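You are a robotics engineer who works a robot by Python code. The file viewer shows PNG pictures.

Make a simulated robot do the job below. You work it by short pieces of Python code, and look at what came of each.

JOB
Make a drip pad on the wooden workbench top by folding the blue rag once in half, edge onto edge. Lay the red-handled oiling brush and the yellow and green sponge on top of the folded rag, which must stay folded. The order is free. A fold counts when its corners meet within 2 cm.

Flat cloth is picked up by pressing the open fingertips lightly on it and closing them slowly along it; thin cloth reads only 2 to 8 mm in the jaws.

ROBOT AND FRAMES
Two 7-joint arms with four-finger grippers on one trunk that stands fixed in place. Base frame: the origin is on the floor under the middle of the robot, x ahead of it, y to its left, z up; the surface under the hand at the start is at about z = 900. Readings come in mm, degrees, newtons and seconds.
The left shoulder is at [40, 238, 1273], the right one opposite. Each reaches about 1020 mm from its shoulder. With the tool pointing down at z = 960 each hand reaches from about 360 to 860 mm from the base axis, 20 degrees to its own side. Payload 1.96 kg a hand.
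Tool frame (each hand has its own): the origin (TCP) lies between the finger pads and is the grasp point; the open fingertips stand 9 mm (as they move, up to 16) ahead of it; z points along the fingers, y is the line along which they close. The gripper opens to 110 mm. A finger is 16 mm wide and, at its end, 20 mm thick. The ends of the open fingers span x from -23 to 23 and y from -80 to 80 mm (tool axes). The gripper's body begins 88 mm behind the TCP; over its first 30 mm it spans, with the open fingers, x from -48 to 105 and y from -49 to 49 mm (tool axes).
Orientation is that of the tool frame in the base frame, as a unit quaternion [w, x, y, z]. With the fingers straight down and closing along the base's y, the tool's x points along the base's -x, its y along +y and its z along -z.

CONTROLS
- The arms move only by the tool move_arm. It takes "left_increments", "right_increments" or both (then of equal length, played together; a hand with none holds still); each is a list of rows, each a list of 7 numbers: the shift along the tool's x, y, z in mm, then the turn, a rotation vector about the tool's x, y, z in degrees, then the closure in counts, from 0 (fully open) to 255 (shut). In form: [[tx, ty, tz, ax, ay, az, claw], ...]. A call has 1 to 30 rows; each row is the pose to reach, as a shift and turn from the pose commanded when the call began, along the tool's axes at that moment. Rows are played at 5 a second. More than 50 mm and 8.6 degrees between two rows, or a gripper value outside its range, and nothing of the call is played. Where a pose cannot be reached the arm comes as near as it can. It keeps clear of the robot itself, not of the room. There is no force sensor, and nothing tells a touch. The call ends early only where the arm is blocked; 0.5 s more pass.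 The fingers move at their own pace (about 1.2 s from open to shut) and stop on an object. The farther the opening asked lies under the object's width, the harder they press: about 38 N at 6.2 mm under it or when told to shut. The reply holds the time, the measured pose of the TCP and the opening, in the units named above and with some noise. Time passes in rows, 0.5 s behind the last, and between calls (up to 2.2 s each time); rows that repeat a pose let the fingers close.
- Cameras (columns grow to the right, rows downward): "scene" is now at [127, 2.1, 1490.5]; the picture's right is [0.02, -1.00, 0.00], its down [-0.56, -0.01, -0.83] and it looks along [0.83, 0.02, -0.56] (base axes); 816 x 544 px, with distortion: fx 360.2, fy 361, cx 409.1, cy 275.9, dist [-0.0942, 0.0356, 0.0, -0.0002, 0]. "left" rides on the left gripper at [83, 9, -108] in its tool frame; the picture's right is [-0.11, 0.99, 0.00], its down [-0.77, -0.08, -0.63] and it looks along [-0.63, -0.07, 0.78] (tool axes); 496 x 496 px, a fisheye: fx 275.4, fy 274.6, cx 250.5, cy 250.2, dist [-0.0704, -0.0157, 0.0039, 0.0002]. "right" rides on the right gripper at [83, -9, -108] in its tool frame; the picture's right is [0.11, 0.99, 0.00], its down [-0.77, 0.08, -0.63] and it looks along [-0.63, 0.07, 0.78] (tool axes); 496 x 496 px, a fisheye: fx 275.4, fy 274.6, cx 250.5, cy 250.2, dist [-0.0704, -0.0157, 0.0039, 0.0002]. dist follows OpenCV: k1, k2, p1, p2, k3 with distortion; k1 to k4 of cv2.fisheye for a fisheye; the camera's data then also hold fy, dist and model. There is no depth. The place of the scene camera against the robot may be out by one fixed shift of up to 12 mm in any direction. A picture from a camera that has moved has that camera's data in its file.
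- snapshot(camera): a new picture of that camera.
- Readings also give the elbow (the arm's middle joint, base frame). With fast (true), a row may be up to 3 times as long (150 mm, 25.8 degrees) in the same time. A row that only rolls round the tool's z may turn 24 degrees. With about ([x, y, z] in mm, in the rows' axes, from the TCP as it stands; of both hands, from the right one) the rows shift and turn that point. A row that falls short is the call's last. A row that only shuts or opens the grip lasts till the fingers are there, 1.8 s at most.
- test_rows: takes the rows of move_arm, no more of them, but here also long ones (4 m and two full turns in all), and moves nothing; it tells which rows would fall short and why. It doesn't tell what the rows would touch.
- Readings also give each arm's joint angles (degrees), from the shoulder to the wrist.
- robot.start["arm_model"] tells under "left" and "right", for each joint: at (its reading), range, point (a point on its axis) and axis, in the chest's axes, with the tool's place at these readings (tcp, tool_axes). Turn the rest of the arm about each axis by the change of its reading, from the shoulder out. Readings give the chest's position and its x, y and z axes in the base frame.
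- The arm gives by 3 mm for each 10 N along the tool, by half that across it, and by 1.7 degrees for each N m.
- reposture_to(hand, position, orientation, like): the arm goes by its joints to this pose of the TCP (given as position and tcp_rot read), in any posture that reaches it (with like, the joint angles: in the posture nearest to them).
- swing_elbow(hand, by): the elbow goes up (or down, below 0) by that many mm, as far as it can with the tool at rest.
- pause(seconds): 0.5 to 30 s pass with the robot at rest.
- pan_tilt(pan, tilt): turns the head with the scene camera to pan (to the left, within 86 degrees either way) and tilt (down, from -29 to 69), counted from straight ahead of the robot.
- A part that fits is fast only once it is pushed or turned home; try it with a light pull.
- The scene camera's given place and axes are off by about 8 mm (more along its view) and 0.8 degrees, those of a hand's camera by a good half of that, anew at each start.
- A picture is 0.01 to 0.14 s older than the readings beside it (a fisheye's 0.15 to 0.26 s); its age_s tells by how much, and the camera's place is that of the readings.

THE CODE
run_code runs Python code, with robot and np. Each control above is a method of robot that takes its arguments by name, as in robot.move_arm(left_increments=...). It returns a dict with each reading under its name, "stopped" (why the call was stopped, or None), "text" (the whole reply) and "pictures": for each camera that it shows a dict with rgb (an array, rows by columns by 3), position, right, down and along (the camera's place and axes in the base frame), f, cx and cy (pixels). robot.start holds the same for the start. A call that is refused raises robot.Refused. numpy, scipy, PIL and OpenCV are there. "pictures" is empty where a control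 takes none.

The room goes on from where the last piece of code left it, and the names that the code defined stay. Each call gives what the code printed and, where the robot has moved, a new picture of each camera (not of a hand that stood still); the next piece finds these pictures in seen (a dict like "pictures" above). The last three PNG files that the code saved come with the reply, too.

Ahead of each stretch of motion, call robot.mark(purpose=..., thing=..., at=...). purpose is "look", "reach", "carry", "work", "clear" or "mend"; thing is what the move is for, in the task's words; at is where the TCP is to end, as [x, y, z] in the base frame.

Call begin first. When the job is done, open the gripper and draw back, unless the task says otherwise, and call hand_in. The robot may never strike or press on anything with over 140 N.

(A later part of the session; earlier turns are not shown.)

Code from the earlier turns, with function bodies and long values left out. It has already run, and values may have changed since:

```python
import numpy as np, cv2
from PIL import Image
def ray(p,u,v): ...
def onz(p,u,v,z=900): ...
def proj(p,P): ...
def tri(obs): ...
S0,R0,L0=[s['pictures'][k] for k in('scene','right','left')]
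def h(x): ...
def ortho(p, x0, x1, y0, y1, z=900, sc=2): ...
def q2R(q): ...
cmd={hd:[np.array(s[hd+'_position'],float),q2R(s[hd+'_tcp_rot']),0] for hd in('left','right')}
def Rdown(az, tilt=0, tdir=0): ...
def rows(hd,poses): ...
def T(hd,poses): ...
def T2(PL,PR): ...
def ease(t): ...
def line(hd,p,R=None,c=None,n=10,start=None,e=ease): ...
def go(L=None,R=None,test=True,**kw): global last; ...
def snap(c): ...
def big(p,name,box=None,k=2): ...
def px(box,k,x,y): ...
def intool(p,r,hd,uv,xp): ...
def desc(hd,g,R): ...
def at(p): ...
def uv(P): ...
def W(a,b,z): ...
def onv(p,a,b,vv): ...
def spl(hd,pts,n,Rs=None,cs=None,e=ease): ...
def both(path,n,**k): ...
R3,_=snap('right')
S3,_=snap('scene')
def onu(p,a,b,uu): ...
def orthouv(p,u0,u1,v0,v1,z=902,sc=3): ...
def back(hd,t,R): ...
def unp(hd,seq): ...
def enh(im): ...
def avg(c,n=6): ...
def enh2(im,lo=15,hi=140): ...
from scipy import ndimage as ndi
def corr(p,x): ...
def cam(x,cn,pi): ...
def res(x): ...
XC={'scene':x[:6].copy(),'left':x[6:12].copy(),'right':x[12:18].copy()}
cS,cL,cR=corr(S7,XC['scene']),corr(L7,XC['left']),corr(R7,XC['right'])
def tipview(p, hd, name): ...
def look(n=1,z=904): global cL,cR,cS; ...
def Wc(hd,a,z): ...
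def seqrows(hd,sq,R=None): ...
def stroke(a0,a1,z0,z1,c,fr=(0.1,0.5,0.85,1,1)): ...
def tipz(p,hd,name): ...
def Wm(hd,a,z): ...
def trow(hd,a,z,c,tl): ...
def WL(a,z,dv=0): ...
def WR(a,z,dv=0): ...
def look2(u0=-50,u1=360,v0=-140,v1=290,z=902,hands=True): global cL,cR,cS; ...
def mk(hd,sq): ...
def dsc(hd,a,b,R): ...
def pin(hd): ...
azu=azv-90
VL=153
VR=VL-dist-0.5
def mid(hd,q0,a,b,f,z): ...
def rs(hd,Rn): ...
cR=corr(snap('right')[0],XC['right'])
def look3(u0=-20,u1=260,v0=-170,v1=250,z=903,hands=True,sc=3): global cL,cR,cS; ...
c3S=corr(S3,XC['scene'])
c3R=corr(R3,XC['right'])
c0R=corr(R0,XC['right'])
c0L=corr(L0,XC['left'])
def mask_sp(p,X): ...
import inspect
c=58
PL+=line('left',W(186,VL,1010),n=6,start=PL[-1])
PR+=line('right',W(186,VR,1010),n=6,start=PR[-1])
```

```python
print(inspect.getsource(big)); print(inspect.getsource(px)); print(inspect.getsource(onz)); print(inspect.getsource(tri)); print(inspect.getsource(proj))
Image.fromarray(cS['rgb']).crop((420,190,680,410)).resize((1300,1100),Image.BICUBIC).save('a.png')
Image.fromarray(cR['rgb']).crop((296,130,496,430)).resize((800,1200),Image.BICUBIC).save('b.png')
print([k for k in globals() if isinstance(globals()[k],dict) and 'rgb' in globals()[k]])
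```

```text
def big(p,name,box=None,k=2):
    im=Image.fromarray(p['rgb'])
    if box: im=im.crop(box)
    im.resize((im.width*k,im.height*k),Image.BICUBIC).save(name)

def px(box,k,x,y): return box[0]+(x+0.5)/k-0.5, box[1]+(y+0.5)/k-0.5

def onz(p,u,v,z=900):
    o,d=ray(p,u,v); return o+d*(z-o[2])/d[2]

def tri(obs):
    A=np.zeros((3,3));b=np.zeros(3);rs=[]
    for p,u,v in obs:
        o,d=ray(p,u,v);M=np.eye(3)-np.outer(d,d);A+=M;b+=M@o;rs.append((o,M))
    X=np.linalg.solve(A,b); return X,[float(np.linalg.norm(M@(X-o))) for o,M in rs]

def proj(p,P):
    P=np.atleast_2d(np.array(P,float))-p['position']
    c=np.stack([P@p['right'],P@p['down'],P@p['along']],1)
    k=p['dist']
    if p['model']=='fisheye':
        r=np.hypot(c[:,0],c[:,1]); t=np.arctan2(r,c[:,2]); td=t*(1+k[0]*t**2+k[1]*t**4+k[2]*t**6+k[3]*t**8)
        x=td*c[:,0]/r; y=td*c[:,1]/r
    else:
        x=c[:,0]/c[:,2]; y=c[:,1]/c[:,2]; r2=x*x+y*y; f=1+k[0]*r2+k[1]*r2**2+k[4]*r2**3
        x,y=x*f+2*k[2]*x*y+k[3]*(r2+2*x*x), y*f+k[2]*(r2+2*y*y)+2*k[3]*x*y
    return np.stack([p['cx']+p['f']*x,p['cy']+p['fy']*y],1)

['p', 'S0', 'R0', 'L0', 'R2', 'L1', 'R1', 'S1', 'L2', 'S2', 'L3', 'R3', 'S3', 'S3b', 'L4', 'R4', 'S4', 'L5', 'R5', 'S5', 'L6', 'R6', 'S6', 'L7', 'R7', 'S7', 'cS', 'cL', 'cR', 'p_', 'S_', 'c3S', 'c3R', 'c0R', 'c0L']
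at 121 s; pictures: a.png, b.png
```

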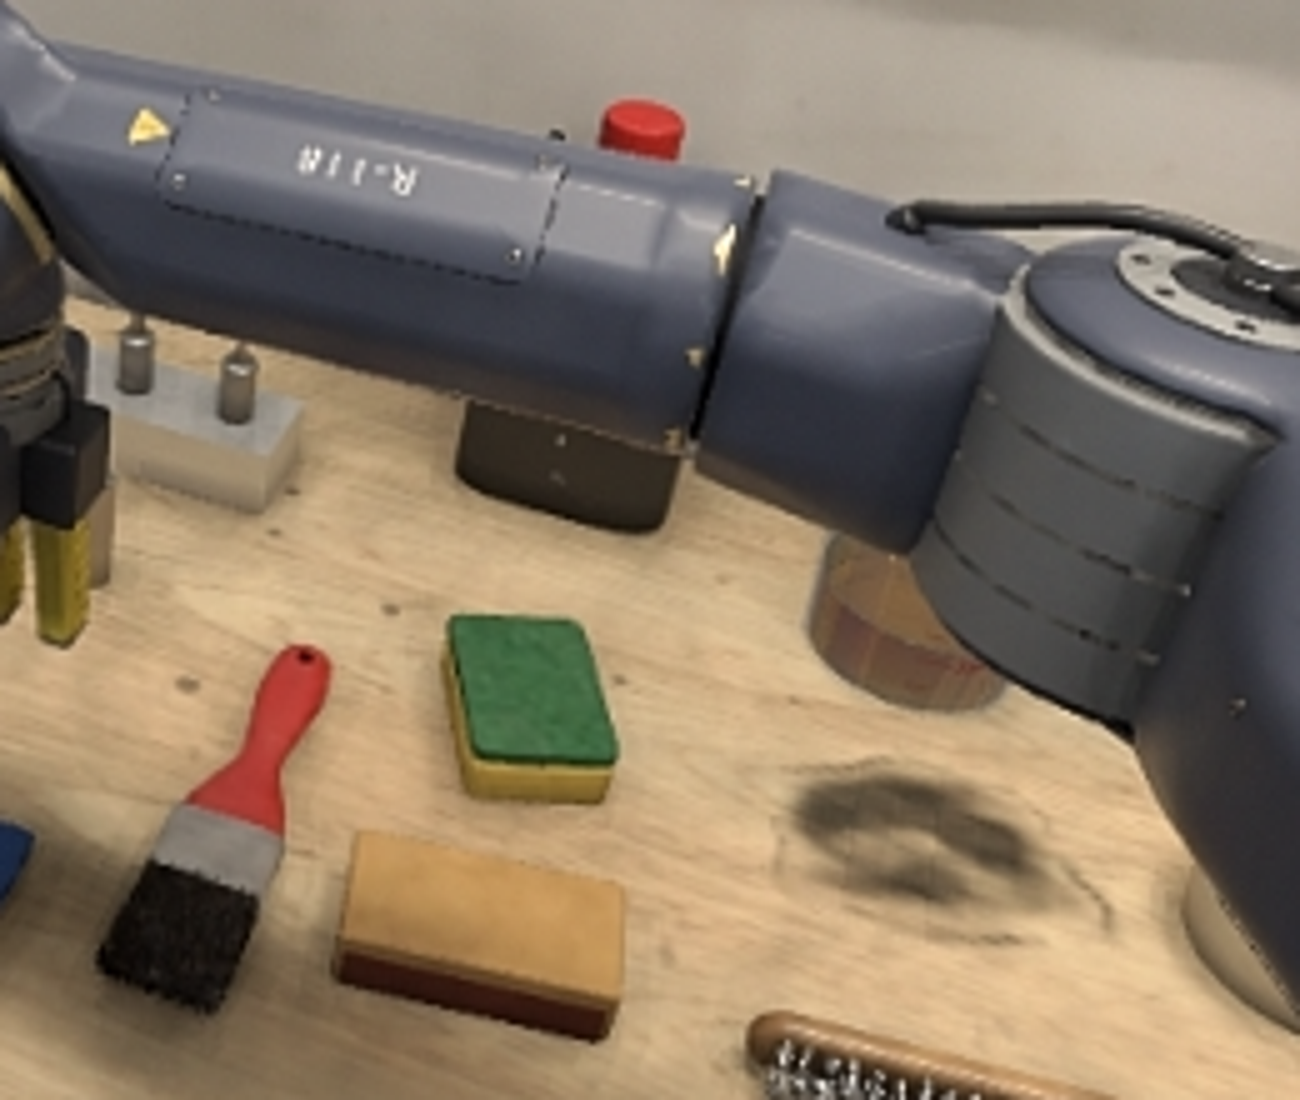

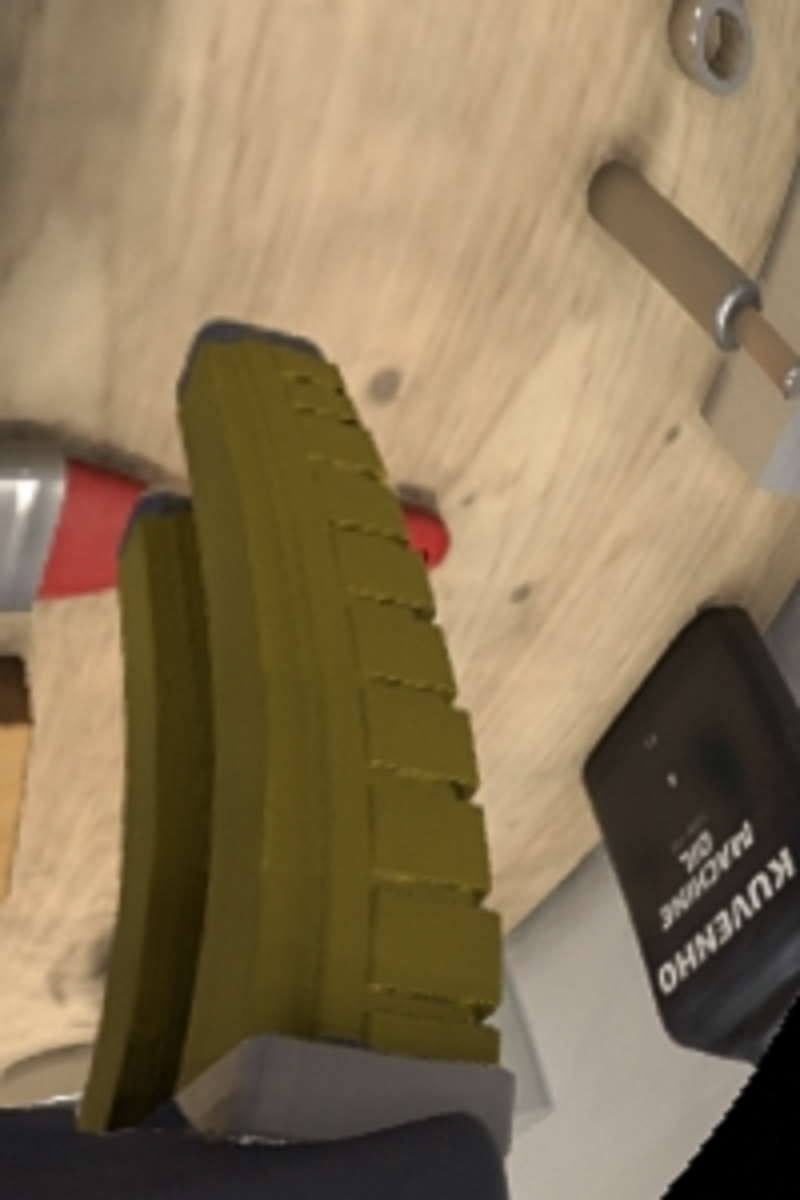

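```python
bx=(420,190,680,410)
for n,(x,y,z) in dict(botL=(458,475,900),botM=(560,515,900),botR=(650,532,900),jug=(900,705,900),jugL=(815,640,900),
      sp_fl=(450,616,931),sp_fr=(582,618,931),sp_nr=(620,765,931),sp_nl=(470,760,931),sp_bl=(468,800,900),sp_br=(606,803,900),
      blk_fl=(357,830,932),blk_fr=(628,883,932),blk_nl=(337,935,932),blk_nr=(620,1003,932),blk_bl=(337,980,900),blk_br=(608,1040,900)).items():
    P=onz(cS,*px(bx,5,x,y),z); print(n,P.round(0),uv(P).round(0))
# cap height, given its distance
o,d=ray(cS,*px(bx,5,642,118)); 
for xx in (930,950,970): print('cap',o+d*(xx-o[0])/d[0])
# approach test
Rs=Rdown(-4.5); Ps=W(381,-283,921)
P=spl('right',[W(290,-200,1022),W(381,-283,990)],12,Rs=[Rdown(28),Rs])+[(Ps+[0,0,35],Rs,58),(Ps,Rs,58)]
print(robot.test_rows(right_increments=rows('right',P))['text'])
print(robot.start['arm_model']['right'])
```

```text
botL [ 955. -270.  900.] [ 570. -202.  900.]
botM [ 918. -318.  900.] [ 559. -262.  900.]
botR [ 903. -364.  900.] [ 567. -309.  900.]
jug [ 766. -446.  900.] [ 485. -446.  900.]
jugL [ 814. -421.  900.] [ 516. -402.  900.]
sp_fl [ 797. -226.  931.] [ 409. -237.  931.]
sp_fr [ 795. -290.  931.] [ 438. -294.  931.]
sp_nr [ 696. -279.  931.] [ 346. -331.  931.]
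sp_nl [ 700. -214.  931.] [ 318. -272.  931.]
sp_bl [ 706. -219.  900.] [ 326. -274.  900.]
sp_br [ 704. -282.  900.] [ 353. -330.  900.]
blk_fl [ 659. -157.  932.] [ 255. -241.  932.]
blk_fr [ 629. -263.  932.] [ 278. -349.  932.]
blk_nl [ 603. -139.  932.] [ 198. -251.  932.]
blk_nr [ 569. -242.  932.] [ 216. -358.  932.]
blk_bl [ 607. -144.  900.] [ 203. -254.  900.]
blk_br [ 576. -247.  900.] [ 224. -359.  900.]
cap [ 930.  -318.6 1130. ]
cap [ 950.  -326.8 1120.9]
cap [ 970.  -335.  1111.8]
every row is in reach
{'at': [105.9, 35.29, -86.37, 125.66, -109.17, 113.3, -131.57], 'range': [[-66.0, 170.0], [-23.0, 147.0], [-147.0, 147.0], [2.0, 144.0], [-164.0, 164.0], [-164.0, 164.0], [-172.0, 172.0]], 'point': [[40.0, -161.1, 0.0], [40.0, -238.3, 0.0], [144.2, -315.0, 29.7], [405.2, -467.0, 106.2], [434.3, -357.1, 121.6], [429.3, -123.8, 132.7], [429.3, -123.8, 77.7]], 'axis': [[0.0, -1.0, 0.0], [0.2739, 0.0, -0.9618], [0.785, -0.5777, 0.2235], [-0.3085, -0.0517, 0.9498], [-0.0213, 0.9986, 0.0475], [-0.7008, 0.5097, -0.4992], [-0.0006, 0.001, -1.0]], 'slides': [False, False, False, False, False, False, False], 'tcp': [429.2, -123.6, -95.2], 'tool_axes': [[-0.9953, -0.0968, 0.0005], [-0.0968, 0.9953, 0.0011], [-0.0006, 0.001, -1.0]]}
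at 121 s; pictures: scene
```

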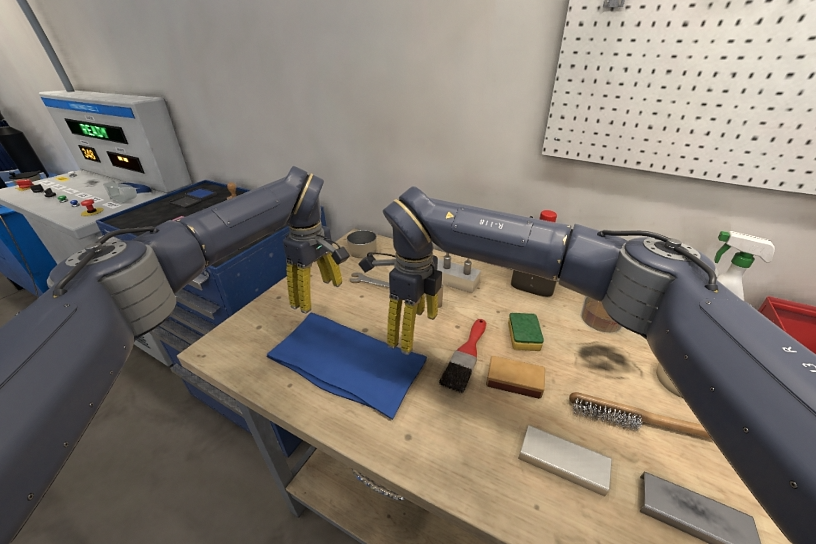

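```python
Rs=Rdown(-3.5); Pa=np.array([747,-252,985.])
PR=spl('right',[W(285,-200,1018),Pa],13,Rs=[Rdown(27),Rs]); PR=[(p,R,35) for p,R,c in PR]
PL=line('left',[620,340,1080],n=13)
robot.mark(purpose='reach',thing='yellow and green sponge',at=at([747,-252,921]))
go(PL,PR)
cR=corr(snap('right')[0],XC['right']); big(cR,'a.png',k=3)
Image.fromarray(orthouv(cR,290,470,-380,-190,z=931,sc=5)).save('b.png')
```

```text
left cmd [ 620.  340. 1080.] meas [ 619.9  339.9 1078.1] d [-0.1 -0.1 -1.9] rot [ 0.2 -0.1 -0.3] w 85.3 j [89.6, 49.6, -84.3, 93.8, -129.6, 117.4, -113.5]
right cmd [ 747. -252.  985.] meas [ 745.5 -252.9  983.1] d [-1.5 -0.9 -1.9] rot [ 0.2 -0.  -0.3] w 94.9 j [80.3, 27.9, -79.8, 62.4, -135.8, 110.7, 1.6]
stopped None t 123.8
at 124 s; pictures: scene, right, left, a.png, b.png
```

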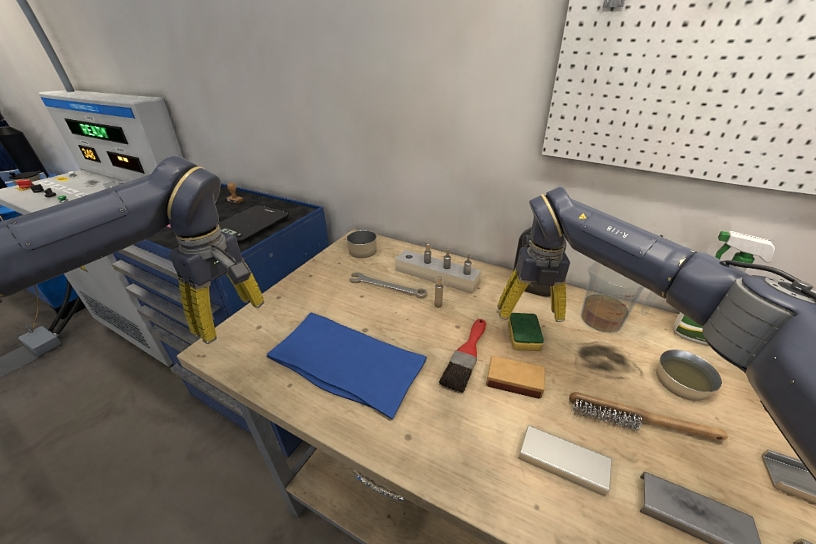

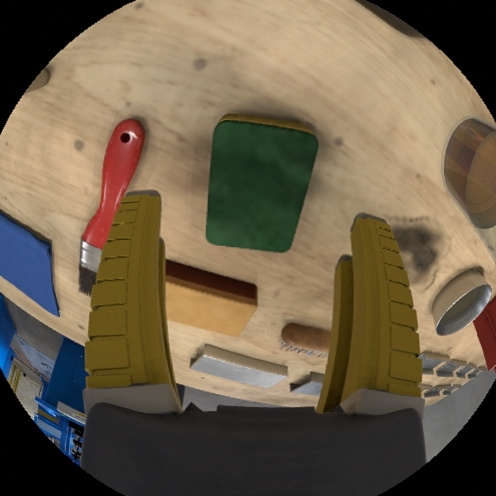

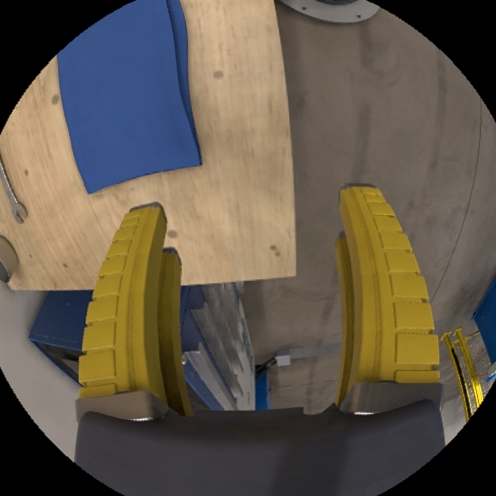

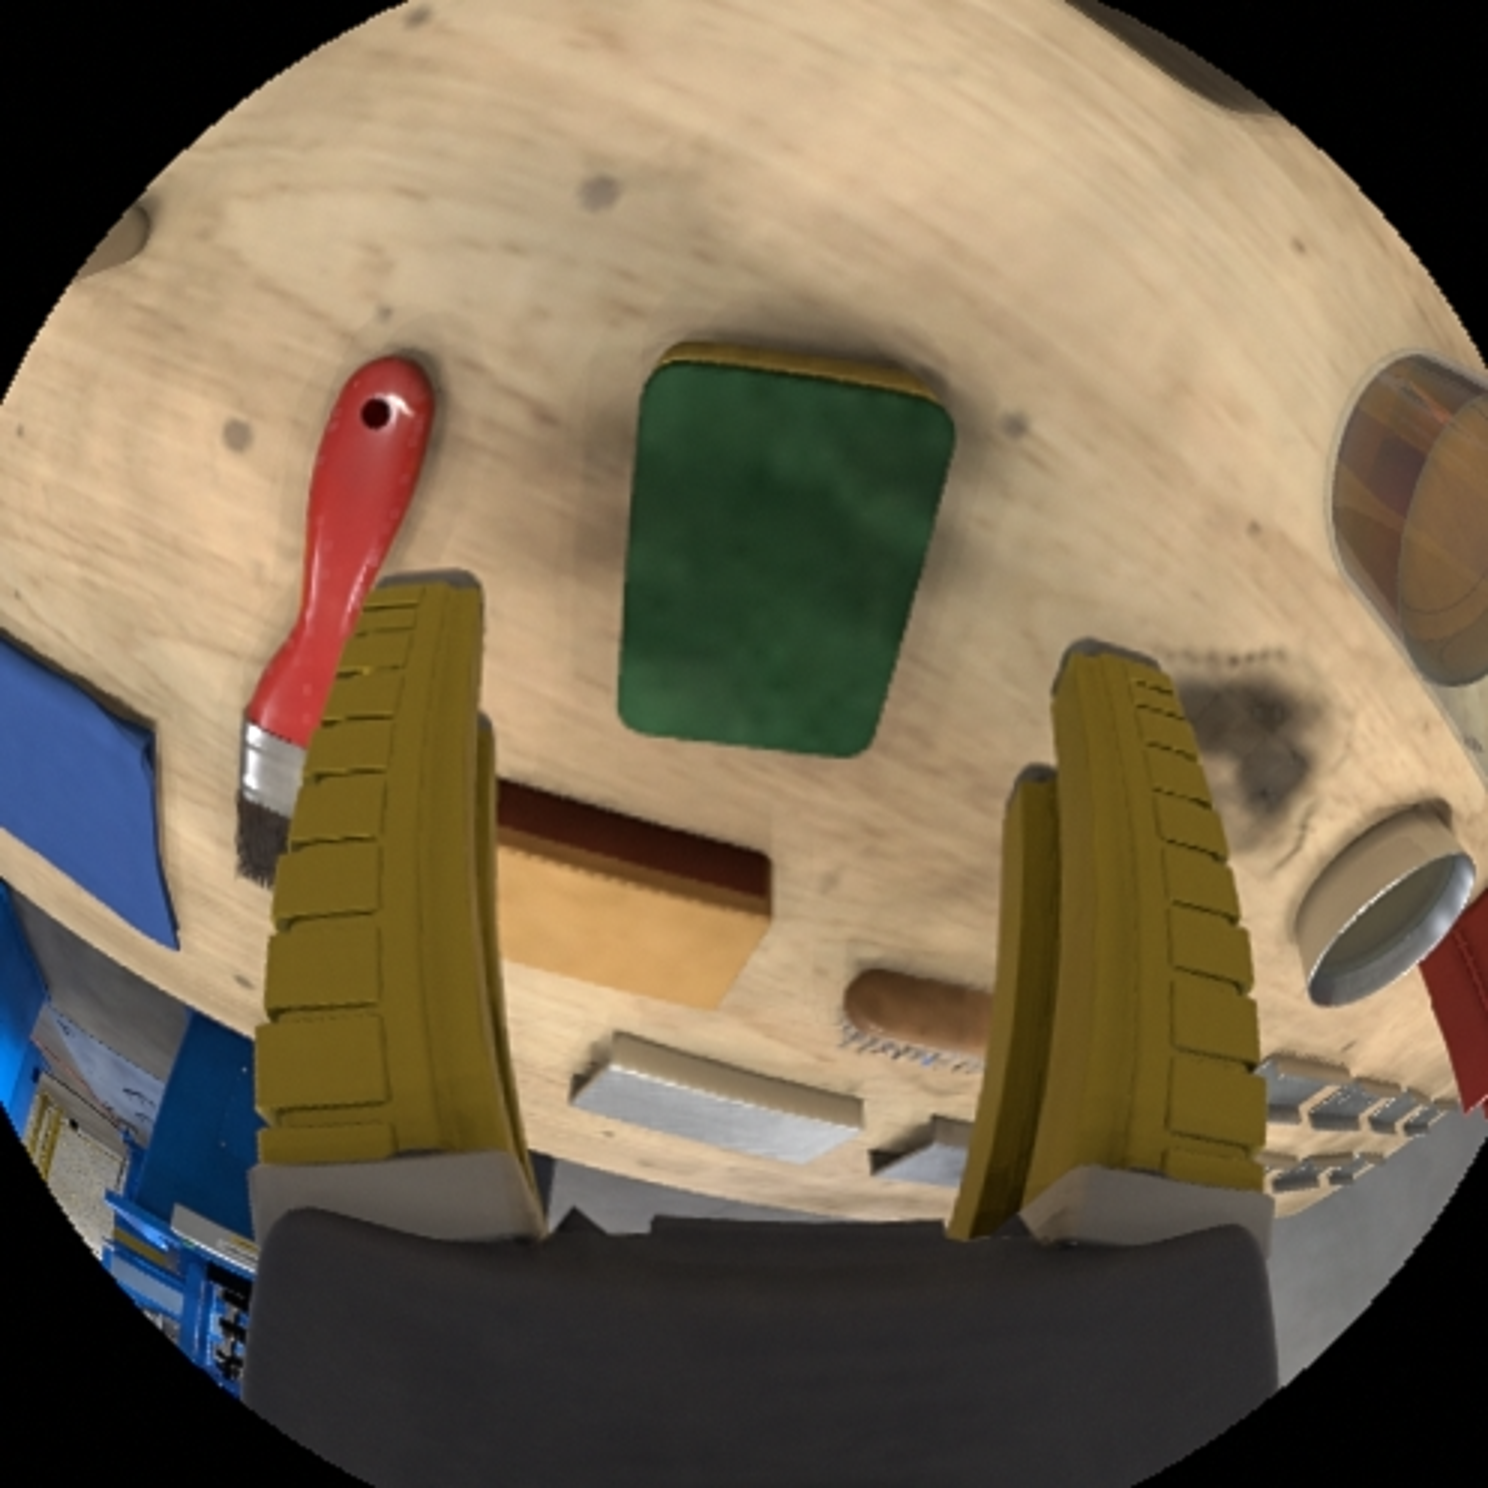

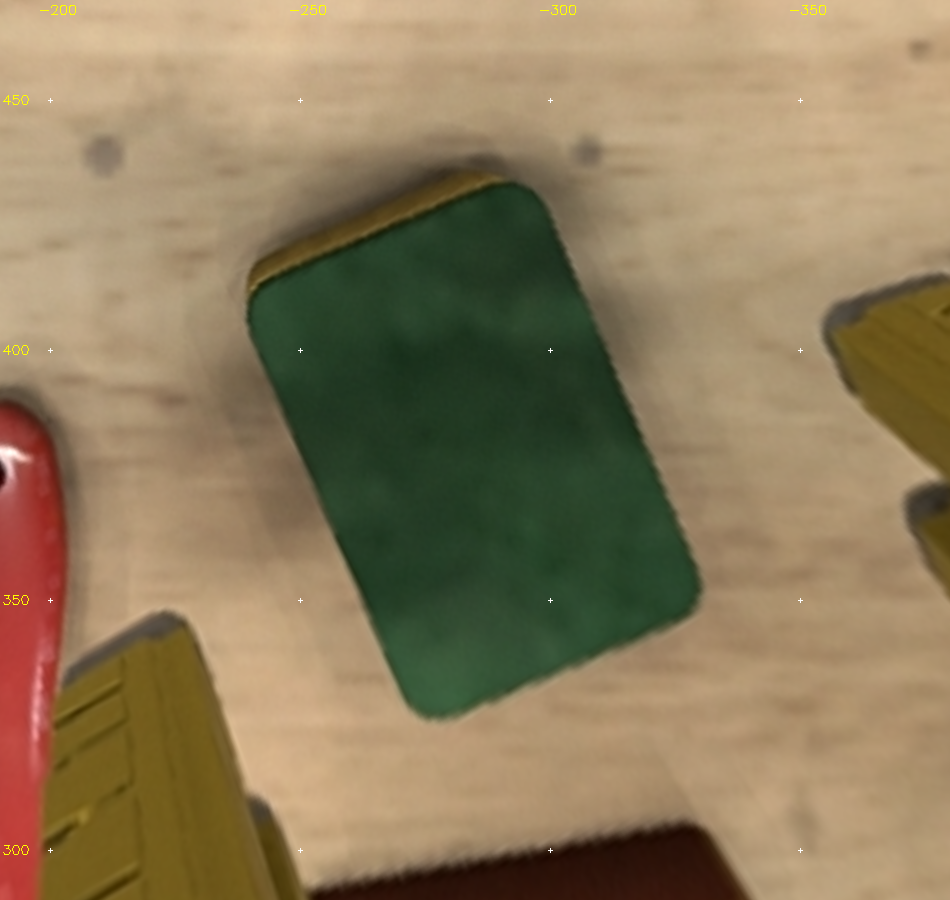

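```python
aR=corr(avg('right',5),XC['right']) 
Image.fromarray(enh2(np.array(Image.fromarray(aR['rgb']).crop((0,200,90,330)).resize((900,1300),Image.BICUBIC)),hi=190)).save('a.png')
Image.fromarray(enh2(orthouv(aR,10,250,-170,-20,z=903,sc=5),hi=190)).save('b.png')
Image.fromarray(orthouv(aR,130,410,-270,-120,z=910,sc=4)).save('c.png')
```

```text
at 124 s; pictures: a.png, b.png, c.png
```

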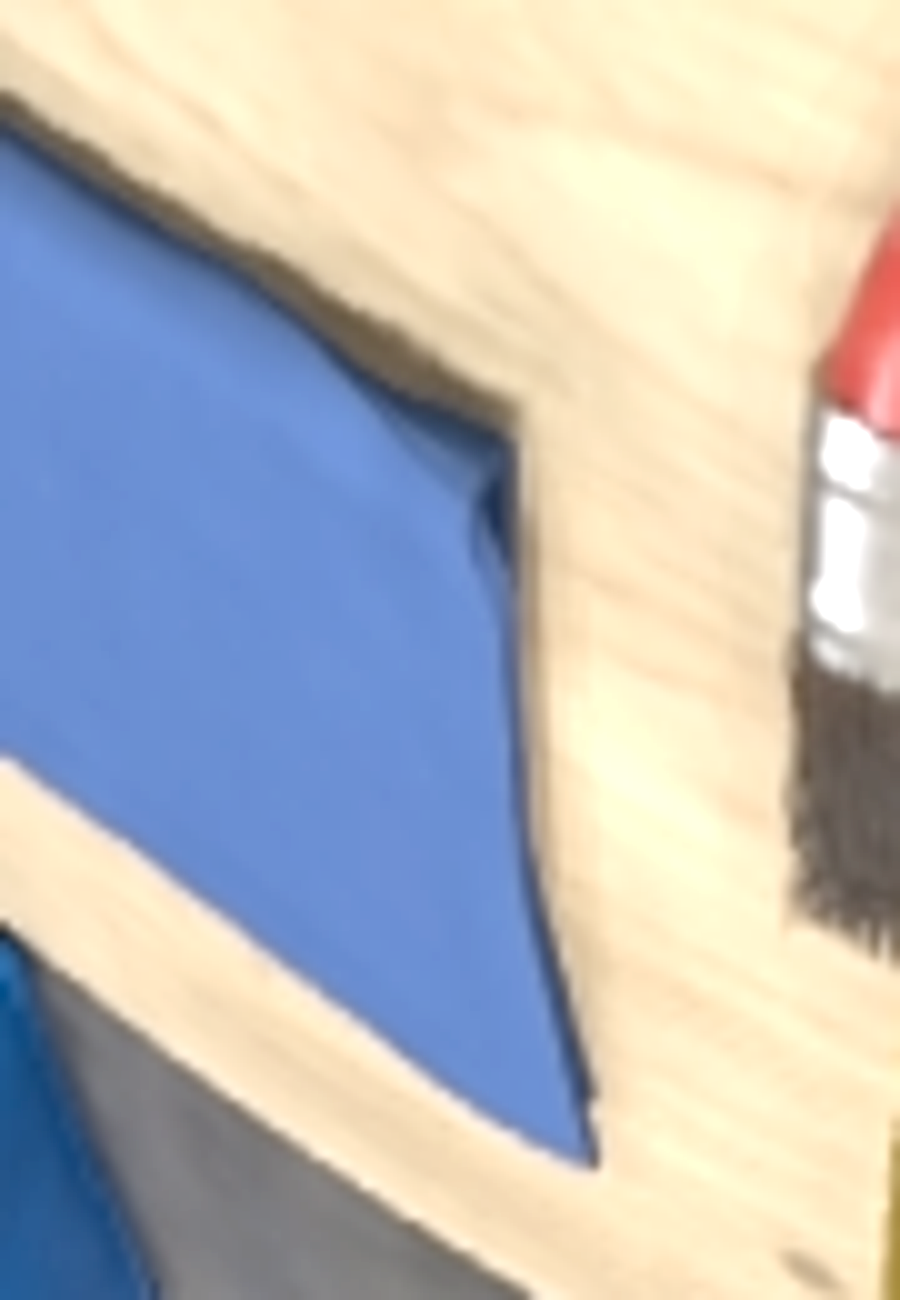

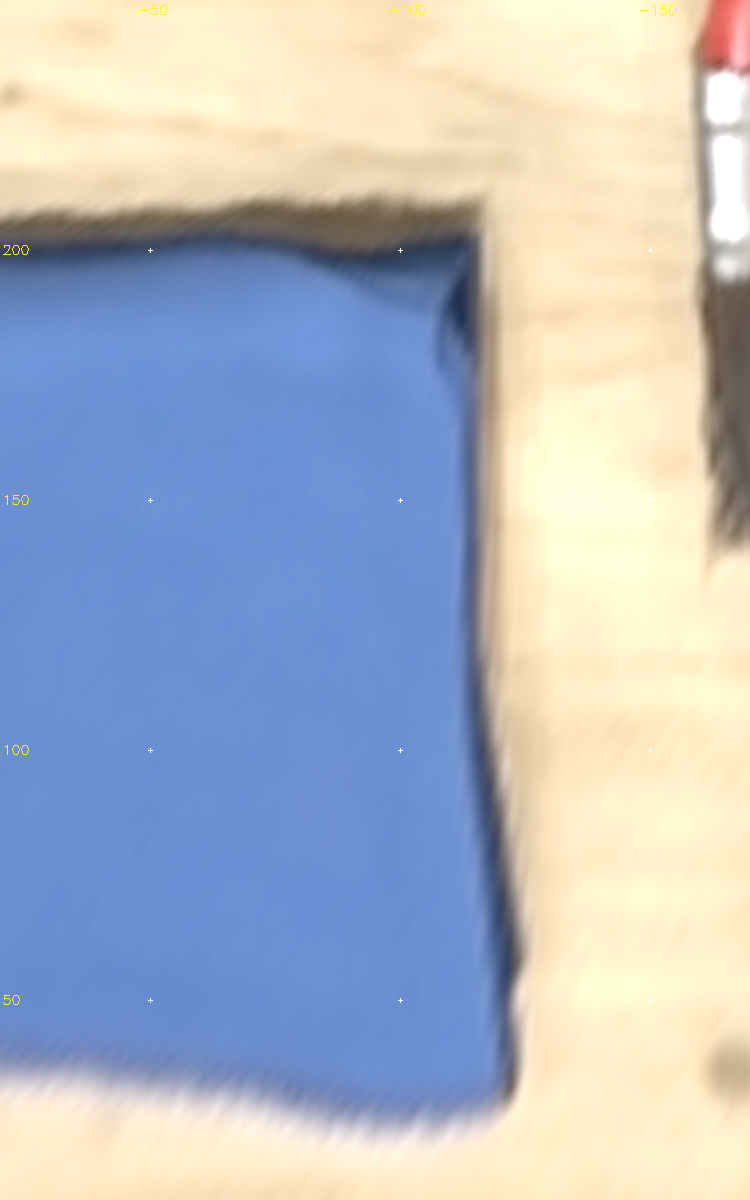

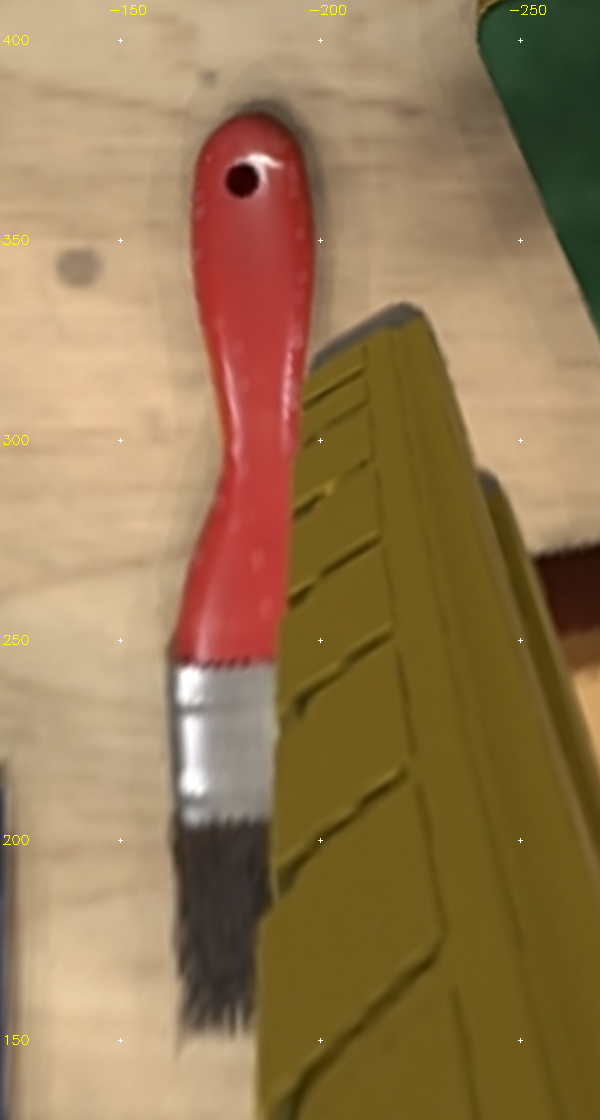

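```python
Rs=Rdown(-4.7); Ps=W(380.5,-284.5,921.5)
P=line('right',Ps,Rs,n=6); P+=[(Ps,Rs,114)]
go(None,P)
bR=corr(avg('right',5),XC['right']) 
q=proj(bR,W(45,-126,905))[0]; print(q)
box=(int(q[0])-35,int(q[1])-60,int(q[0])+25,int(q[1])+20); print(box)
Image.fromarray(enh2(np.array(Image.fromarray(bR['rgb']).crop(box).resize((900,1200),Image.BICUBIC)),hi=190)).save('a.png')
Image.fromarray(enh2(orthouv(bR,10,250,-170,-20,z=903,sc=5),hi=190)).save('b.png')
```

```text
right cmd [ 749.  -254.2  921.5] meas [ 747.7 -254.8  919.7] d [-1.3 -0.6 -1.8] rot [ 0.1  0.1 -0.1] w 61.5 j [75.3, 26.5, -79.2, 58.7, -136.1, 104.8, 3.1]
stopped None t 126.3
[ 50.2 348.2]
(15, 288, 75, 368)
at 126 s; pictures: scene, right, a.png, b.png
```

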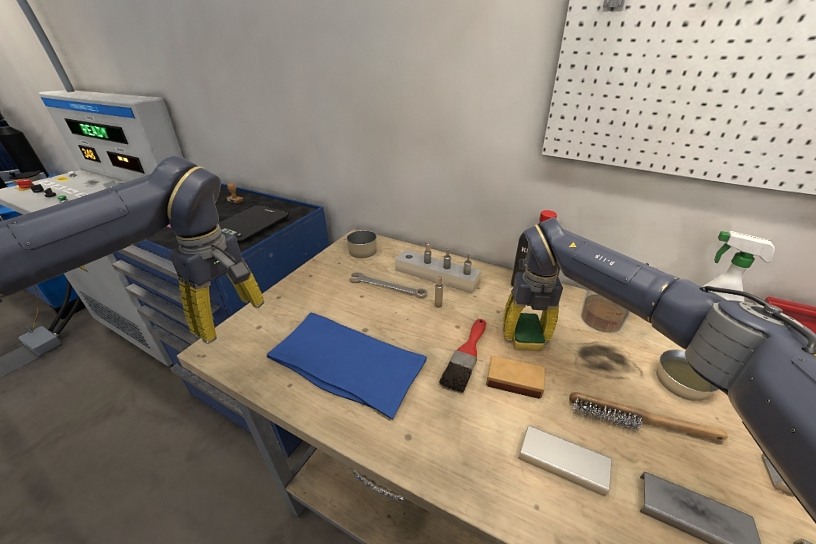

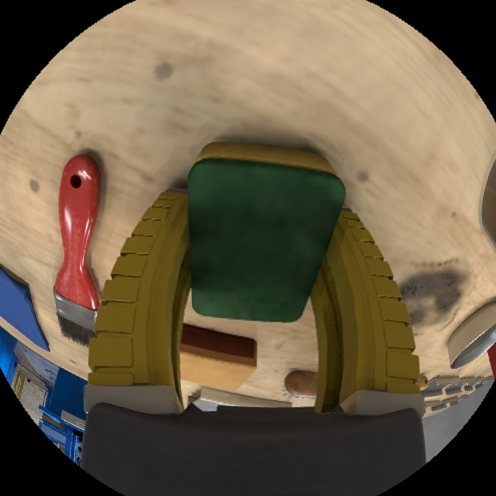

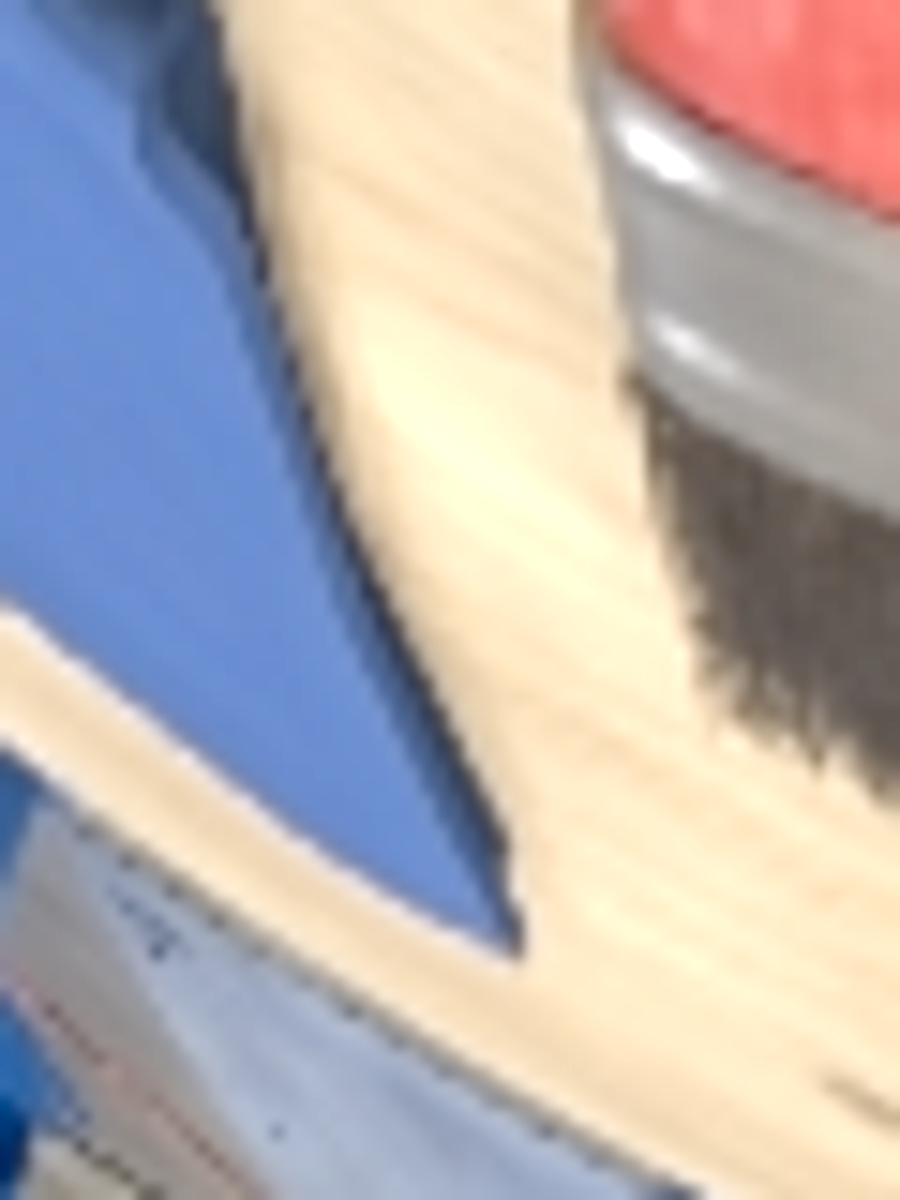

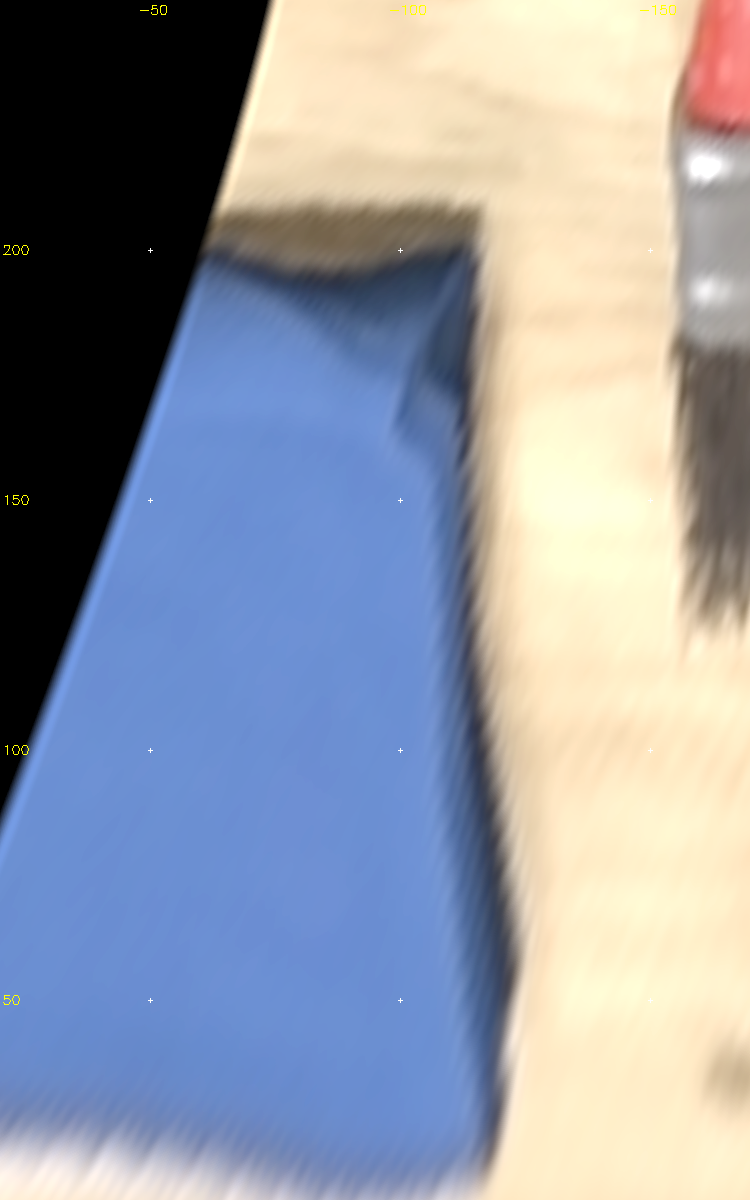

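```python
Rp=Rdown(azu); Pp=W(120,-77,927.5)
robot.mark(purpose='carry',thing='yellow and green sponge',at=at(Pp))
P=spl('right',[W(378,-283,950),W(345,-257,985),W(250,-180,995),W(155,-104,985),W(122,-78.5,955),Pp],22,Rs=[Rs,Rdown(-7),Rdown(-16),Rdown(-25),Rp,Rp])
go(None,P)
cR=corr(snap('right')[0],XC['right']); cS=corr(snap('scene')[0],XC['scene'])
Image.fromarray(enh2(np.array(Image.fromarray(cS['rgb']).crop((245,305,445,435)).resize((1400,910),Image.BICUBIC)),hi=190)).save('b.png')
Image.fromarray(orthouv(cR,10,250,-170,30,z=906,sc=4)).save('a.png')
```

```text
right cmd [616.3  51.3 927.5] meas [615.4  50.7 927.3] d [-0.9 -0.6 -0.2] rot [-0.1  0.1  0.1] w 61.5 j [74.7, 7.2, -83.9, 78.1, -141.5, 110.7, 62.1]
stopped None t 131.1
at 131 s; pictures: scene, right, b.png, a.png
```

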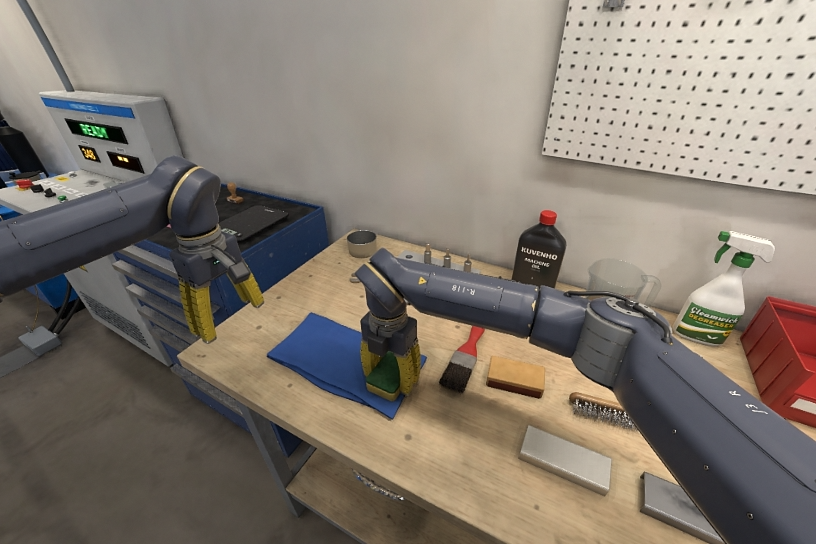

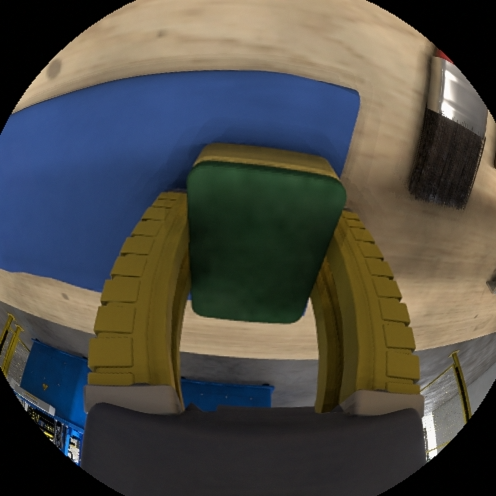

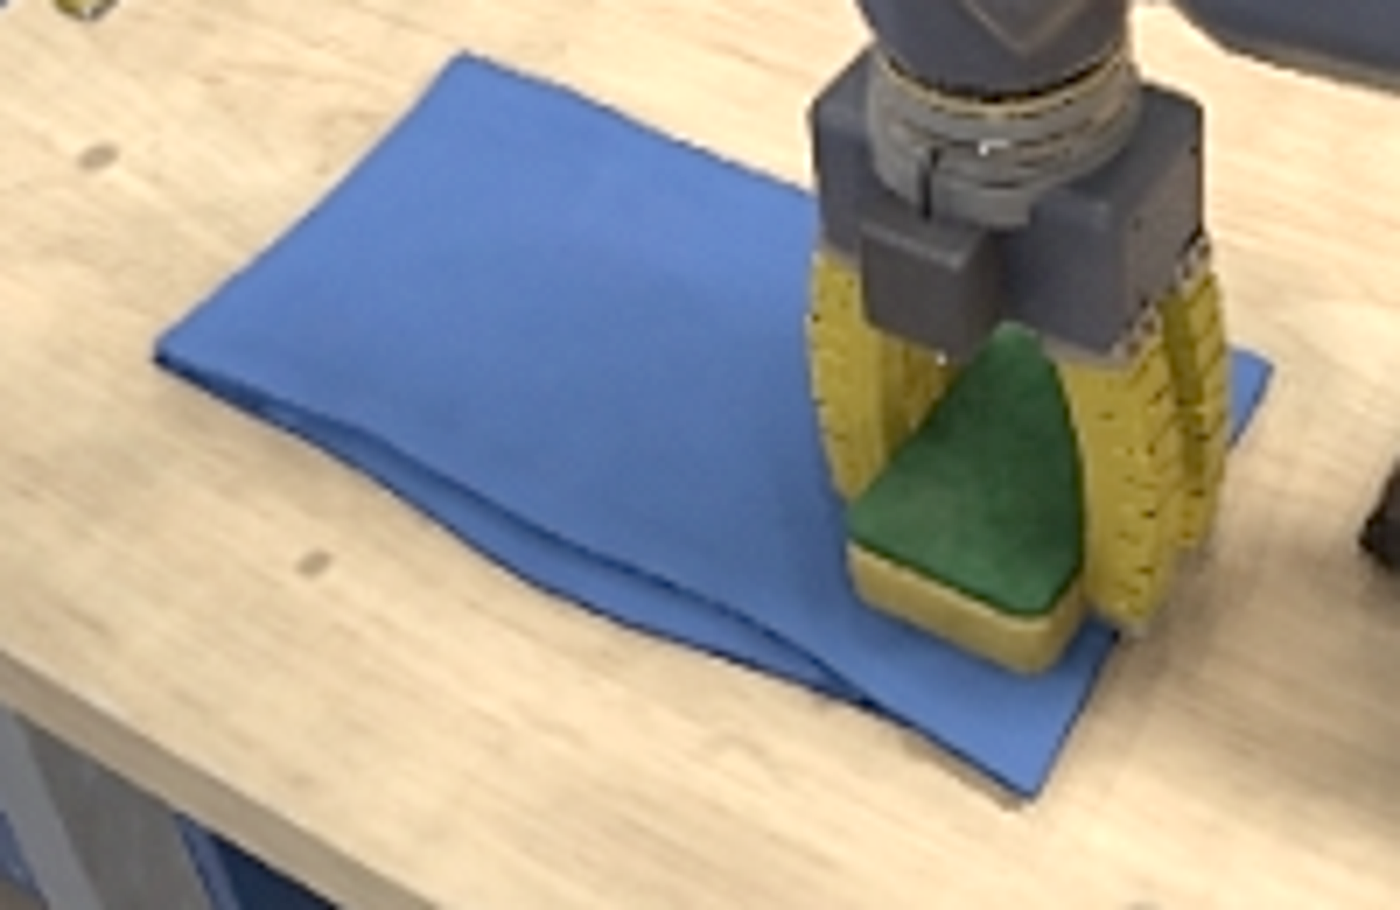

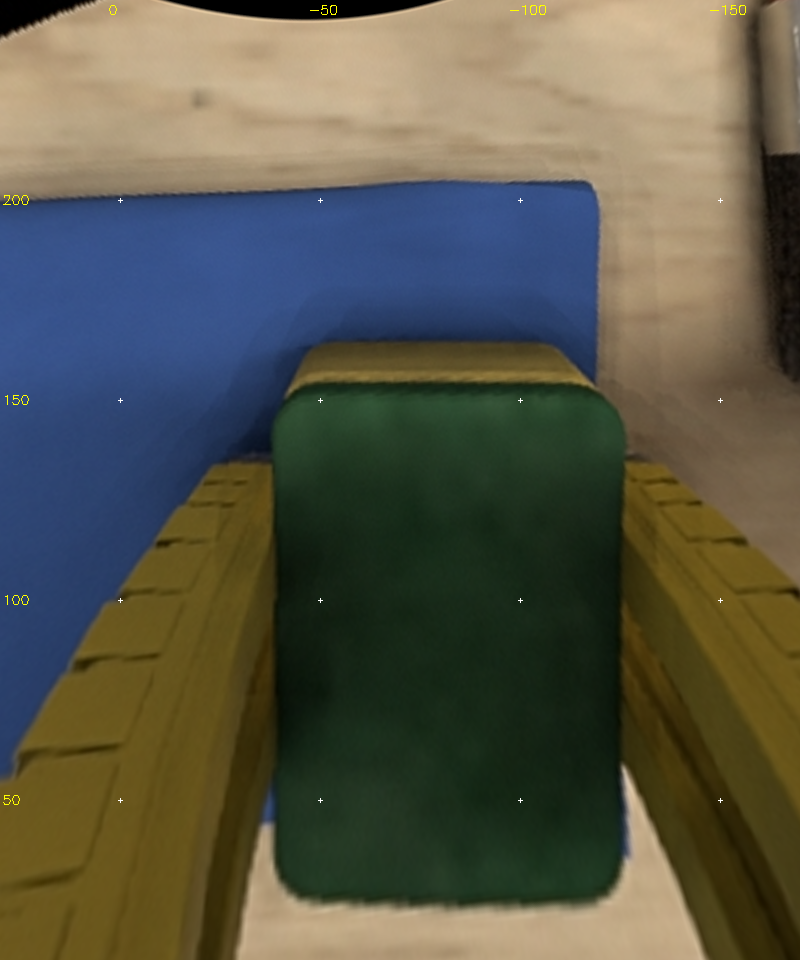

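```python
azb=azu+2.3
Rb=Rdown(azb); Pb=W(308,-184,918)
def tst(seq):
    P=[];st=cmd['right']
    for p,R,n in seq:
        P+=line('right',p,R,n=n,start=st,e=lambda t:t); st=P[-1]
    print(robot.test_rows(right_increments=rows('right',P))['text'])
for az,pp in ((azu-90,W(120,40,925)),(azu-80,W(120,40,925)),(azu+90,W(120,117,925)),(azu+90,W(100,117,925))):
    print(az,pp.round())
    tst([(W(120,-77,975),Rp,1),(Pb+[0,0,55],Rb,2),(Pb,Rb,1),(Pb+[0,0,70],Rb,1),(pp+[0,0,60],Rdown(az),8),(pp,Rdown(az),2)])
```

```text
-117.98531672347703 [671. 155. 925.]
every row is in reach
-107.98531672347703 [671. 155. 925.]
every row is in reach
62.01468327652297 [707. 223. 925.]
right hand would fall short: row 13, 14, 15 (row 13: joint 2 at its end (1 is at the shoulder); short by 45.0 mm and 10.0 degrees; no clear posture reaches the last pose from here; it does with the tool turned by [26.0, -14.0, 0.0] degrees about the base axes)
62.01468327652297 [690. 232. 925.]
right hand would fall short: row 13, 14, 15 (row 13: joint 2 at its end (1 is at the shoulder); short by 35.0 mm and 8.0 degrees; no clear posture reaches the last pose from here; it does with the tool turned by [26.0, -14.0, 0.0] degrees about the base axes)
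at 131 s; pictures: scene
```

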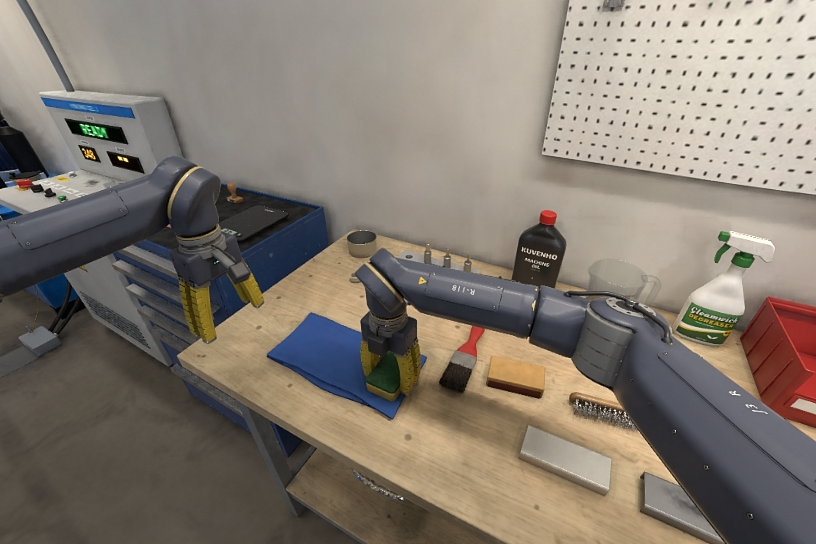

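```python
robot.mark(purpose='clear',thing='yellow and green sponge',at=at(W(122,-78,975)))
P=[(Pp,Rp,55)]; 
P+=line('right',W(122,-78,972),n=4,start=P[-1],e=lambda t:t*t*(2-t))
go(None,P)
robot.mark(purpose='reach',thing='red-handled oiling brush',at=at(Pb))
P=spl('right',[W(200,-125,985),Pb+[0,0,42]],9,Rs=[Rdown(azu+1),Rb]); P=[(p,R,55 if i<1 else 128) for i,(p,R,c) in enumerate(P)]
go(None,P)
cR=corr(avg('right',3),XC['right']); cS=corr(snap('scene')[0],XC['scene'])
Image.fromarray(enh2(np.array(Image.fromarray(cS['rgb']).crop((245,305,445,435)).resize((1400,910),Image.BICUBIC)),hi=190)).save('b.png')
Image.fromarray(orthouv(cR,130,410,-270,-120,z=911,sc=4)).save('a.png')
```

```text
right cmd [617.6  49.5 972. ] meas [616.   47.9 970.4] d [-1.6 -1.6 -1.6] rot [0.  0.1 0.1] w 87.0 j [78.5, 7.9, -83.4, 79.8, -139.4, 113.6, 61.5]
stopped None t 133.0
right cmd [ 732.1 -131.4  960. ] meas [ 731.4 -133.   958.9] d [-0.7 -1.6 -1.1] rot [ 0.4  0.  -0.2] w 56.0 j [80.5, 19.1, -85.0, 64.0, -132.2, 106.1, 37.0]
stopped None t 135.2
at 135 s; pictures: scene, right, b.png, a.png
```

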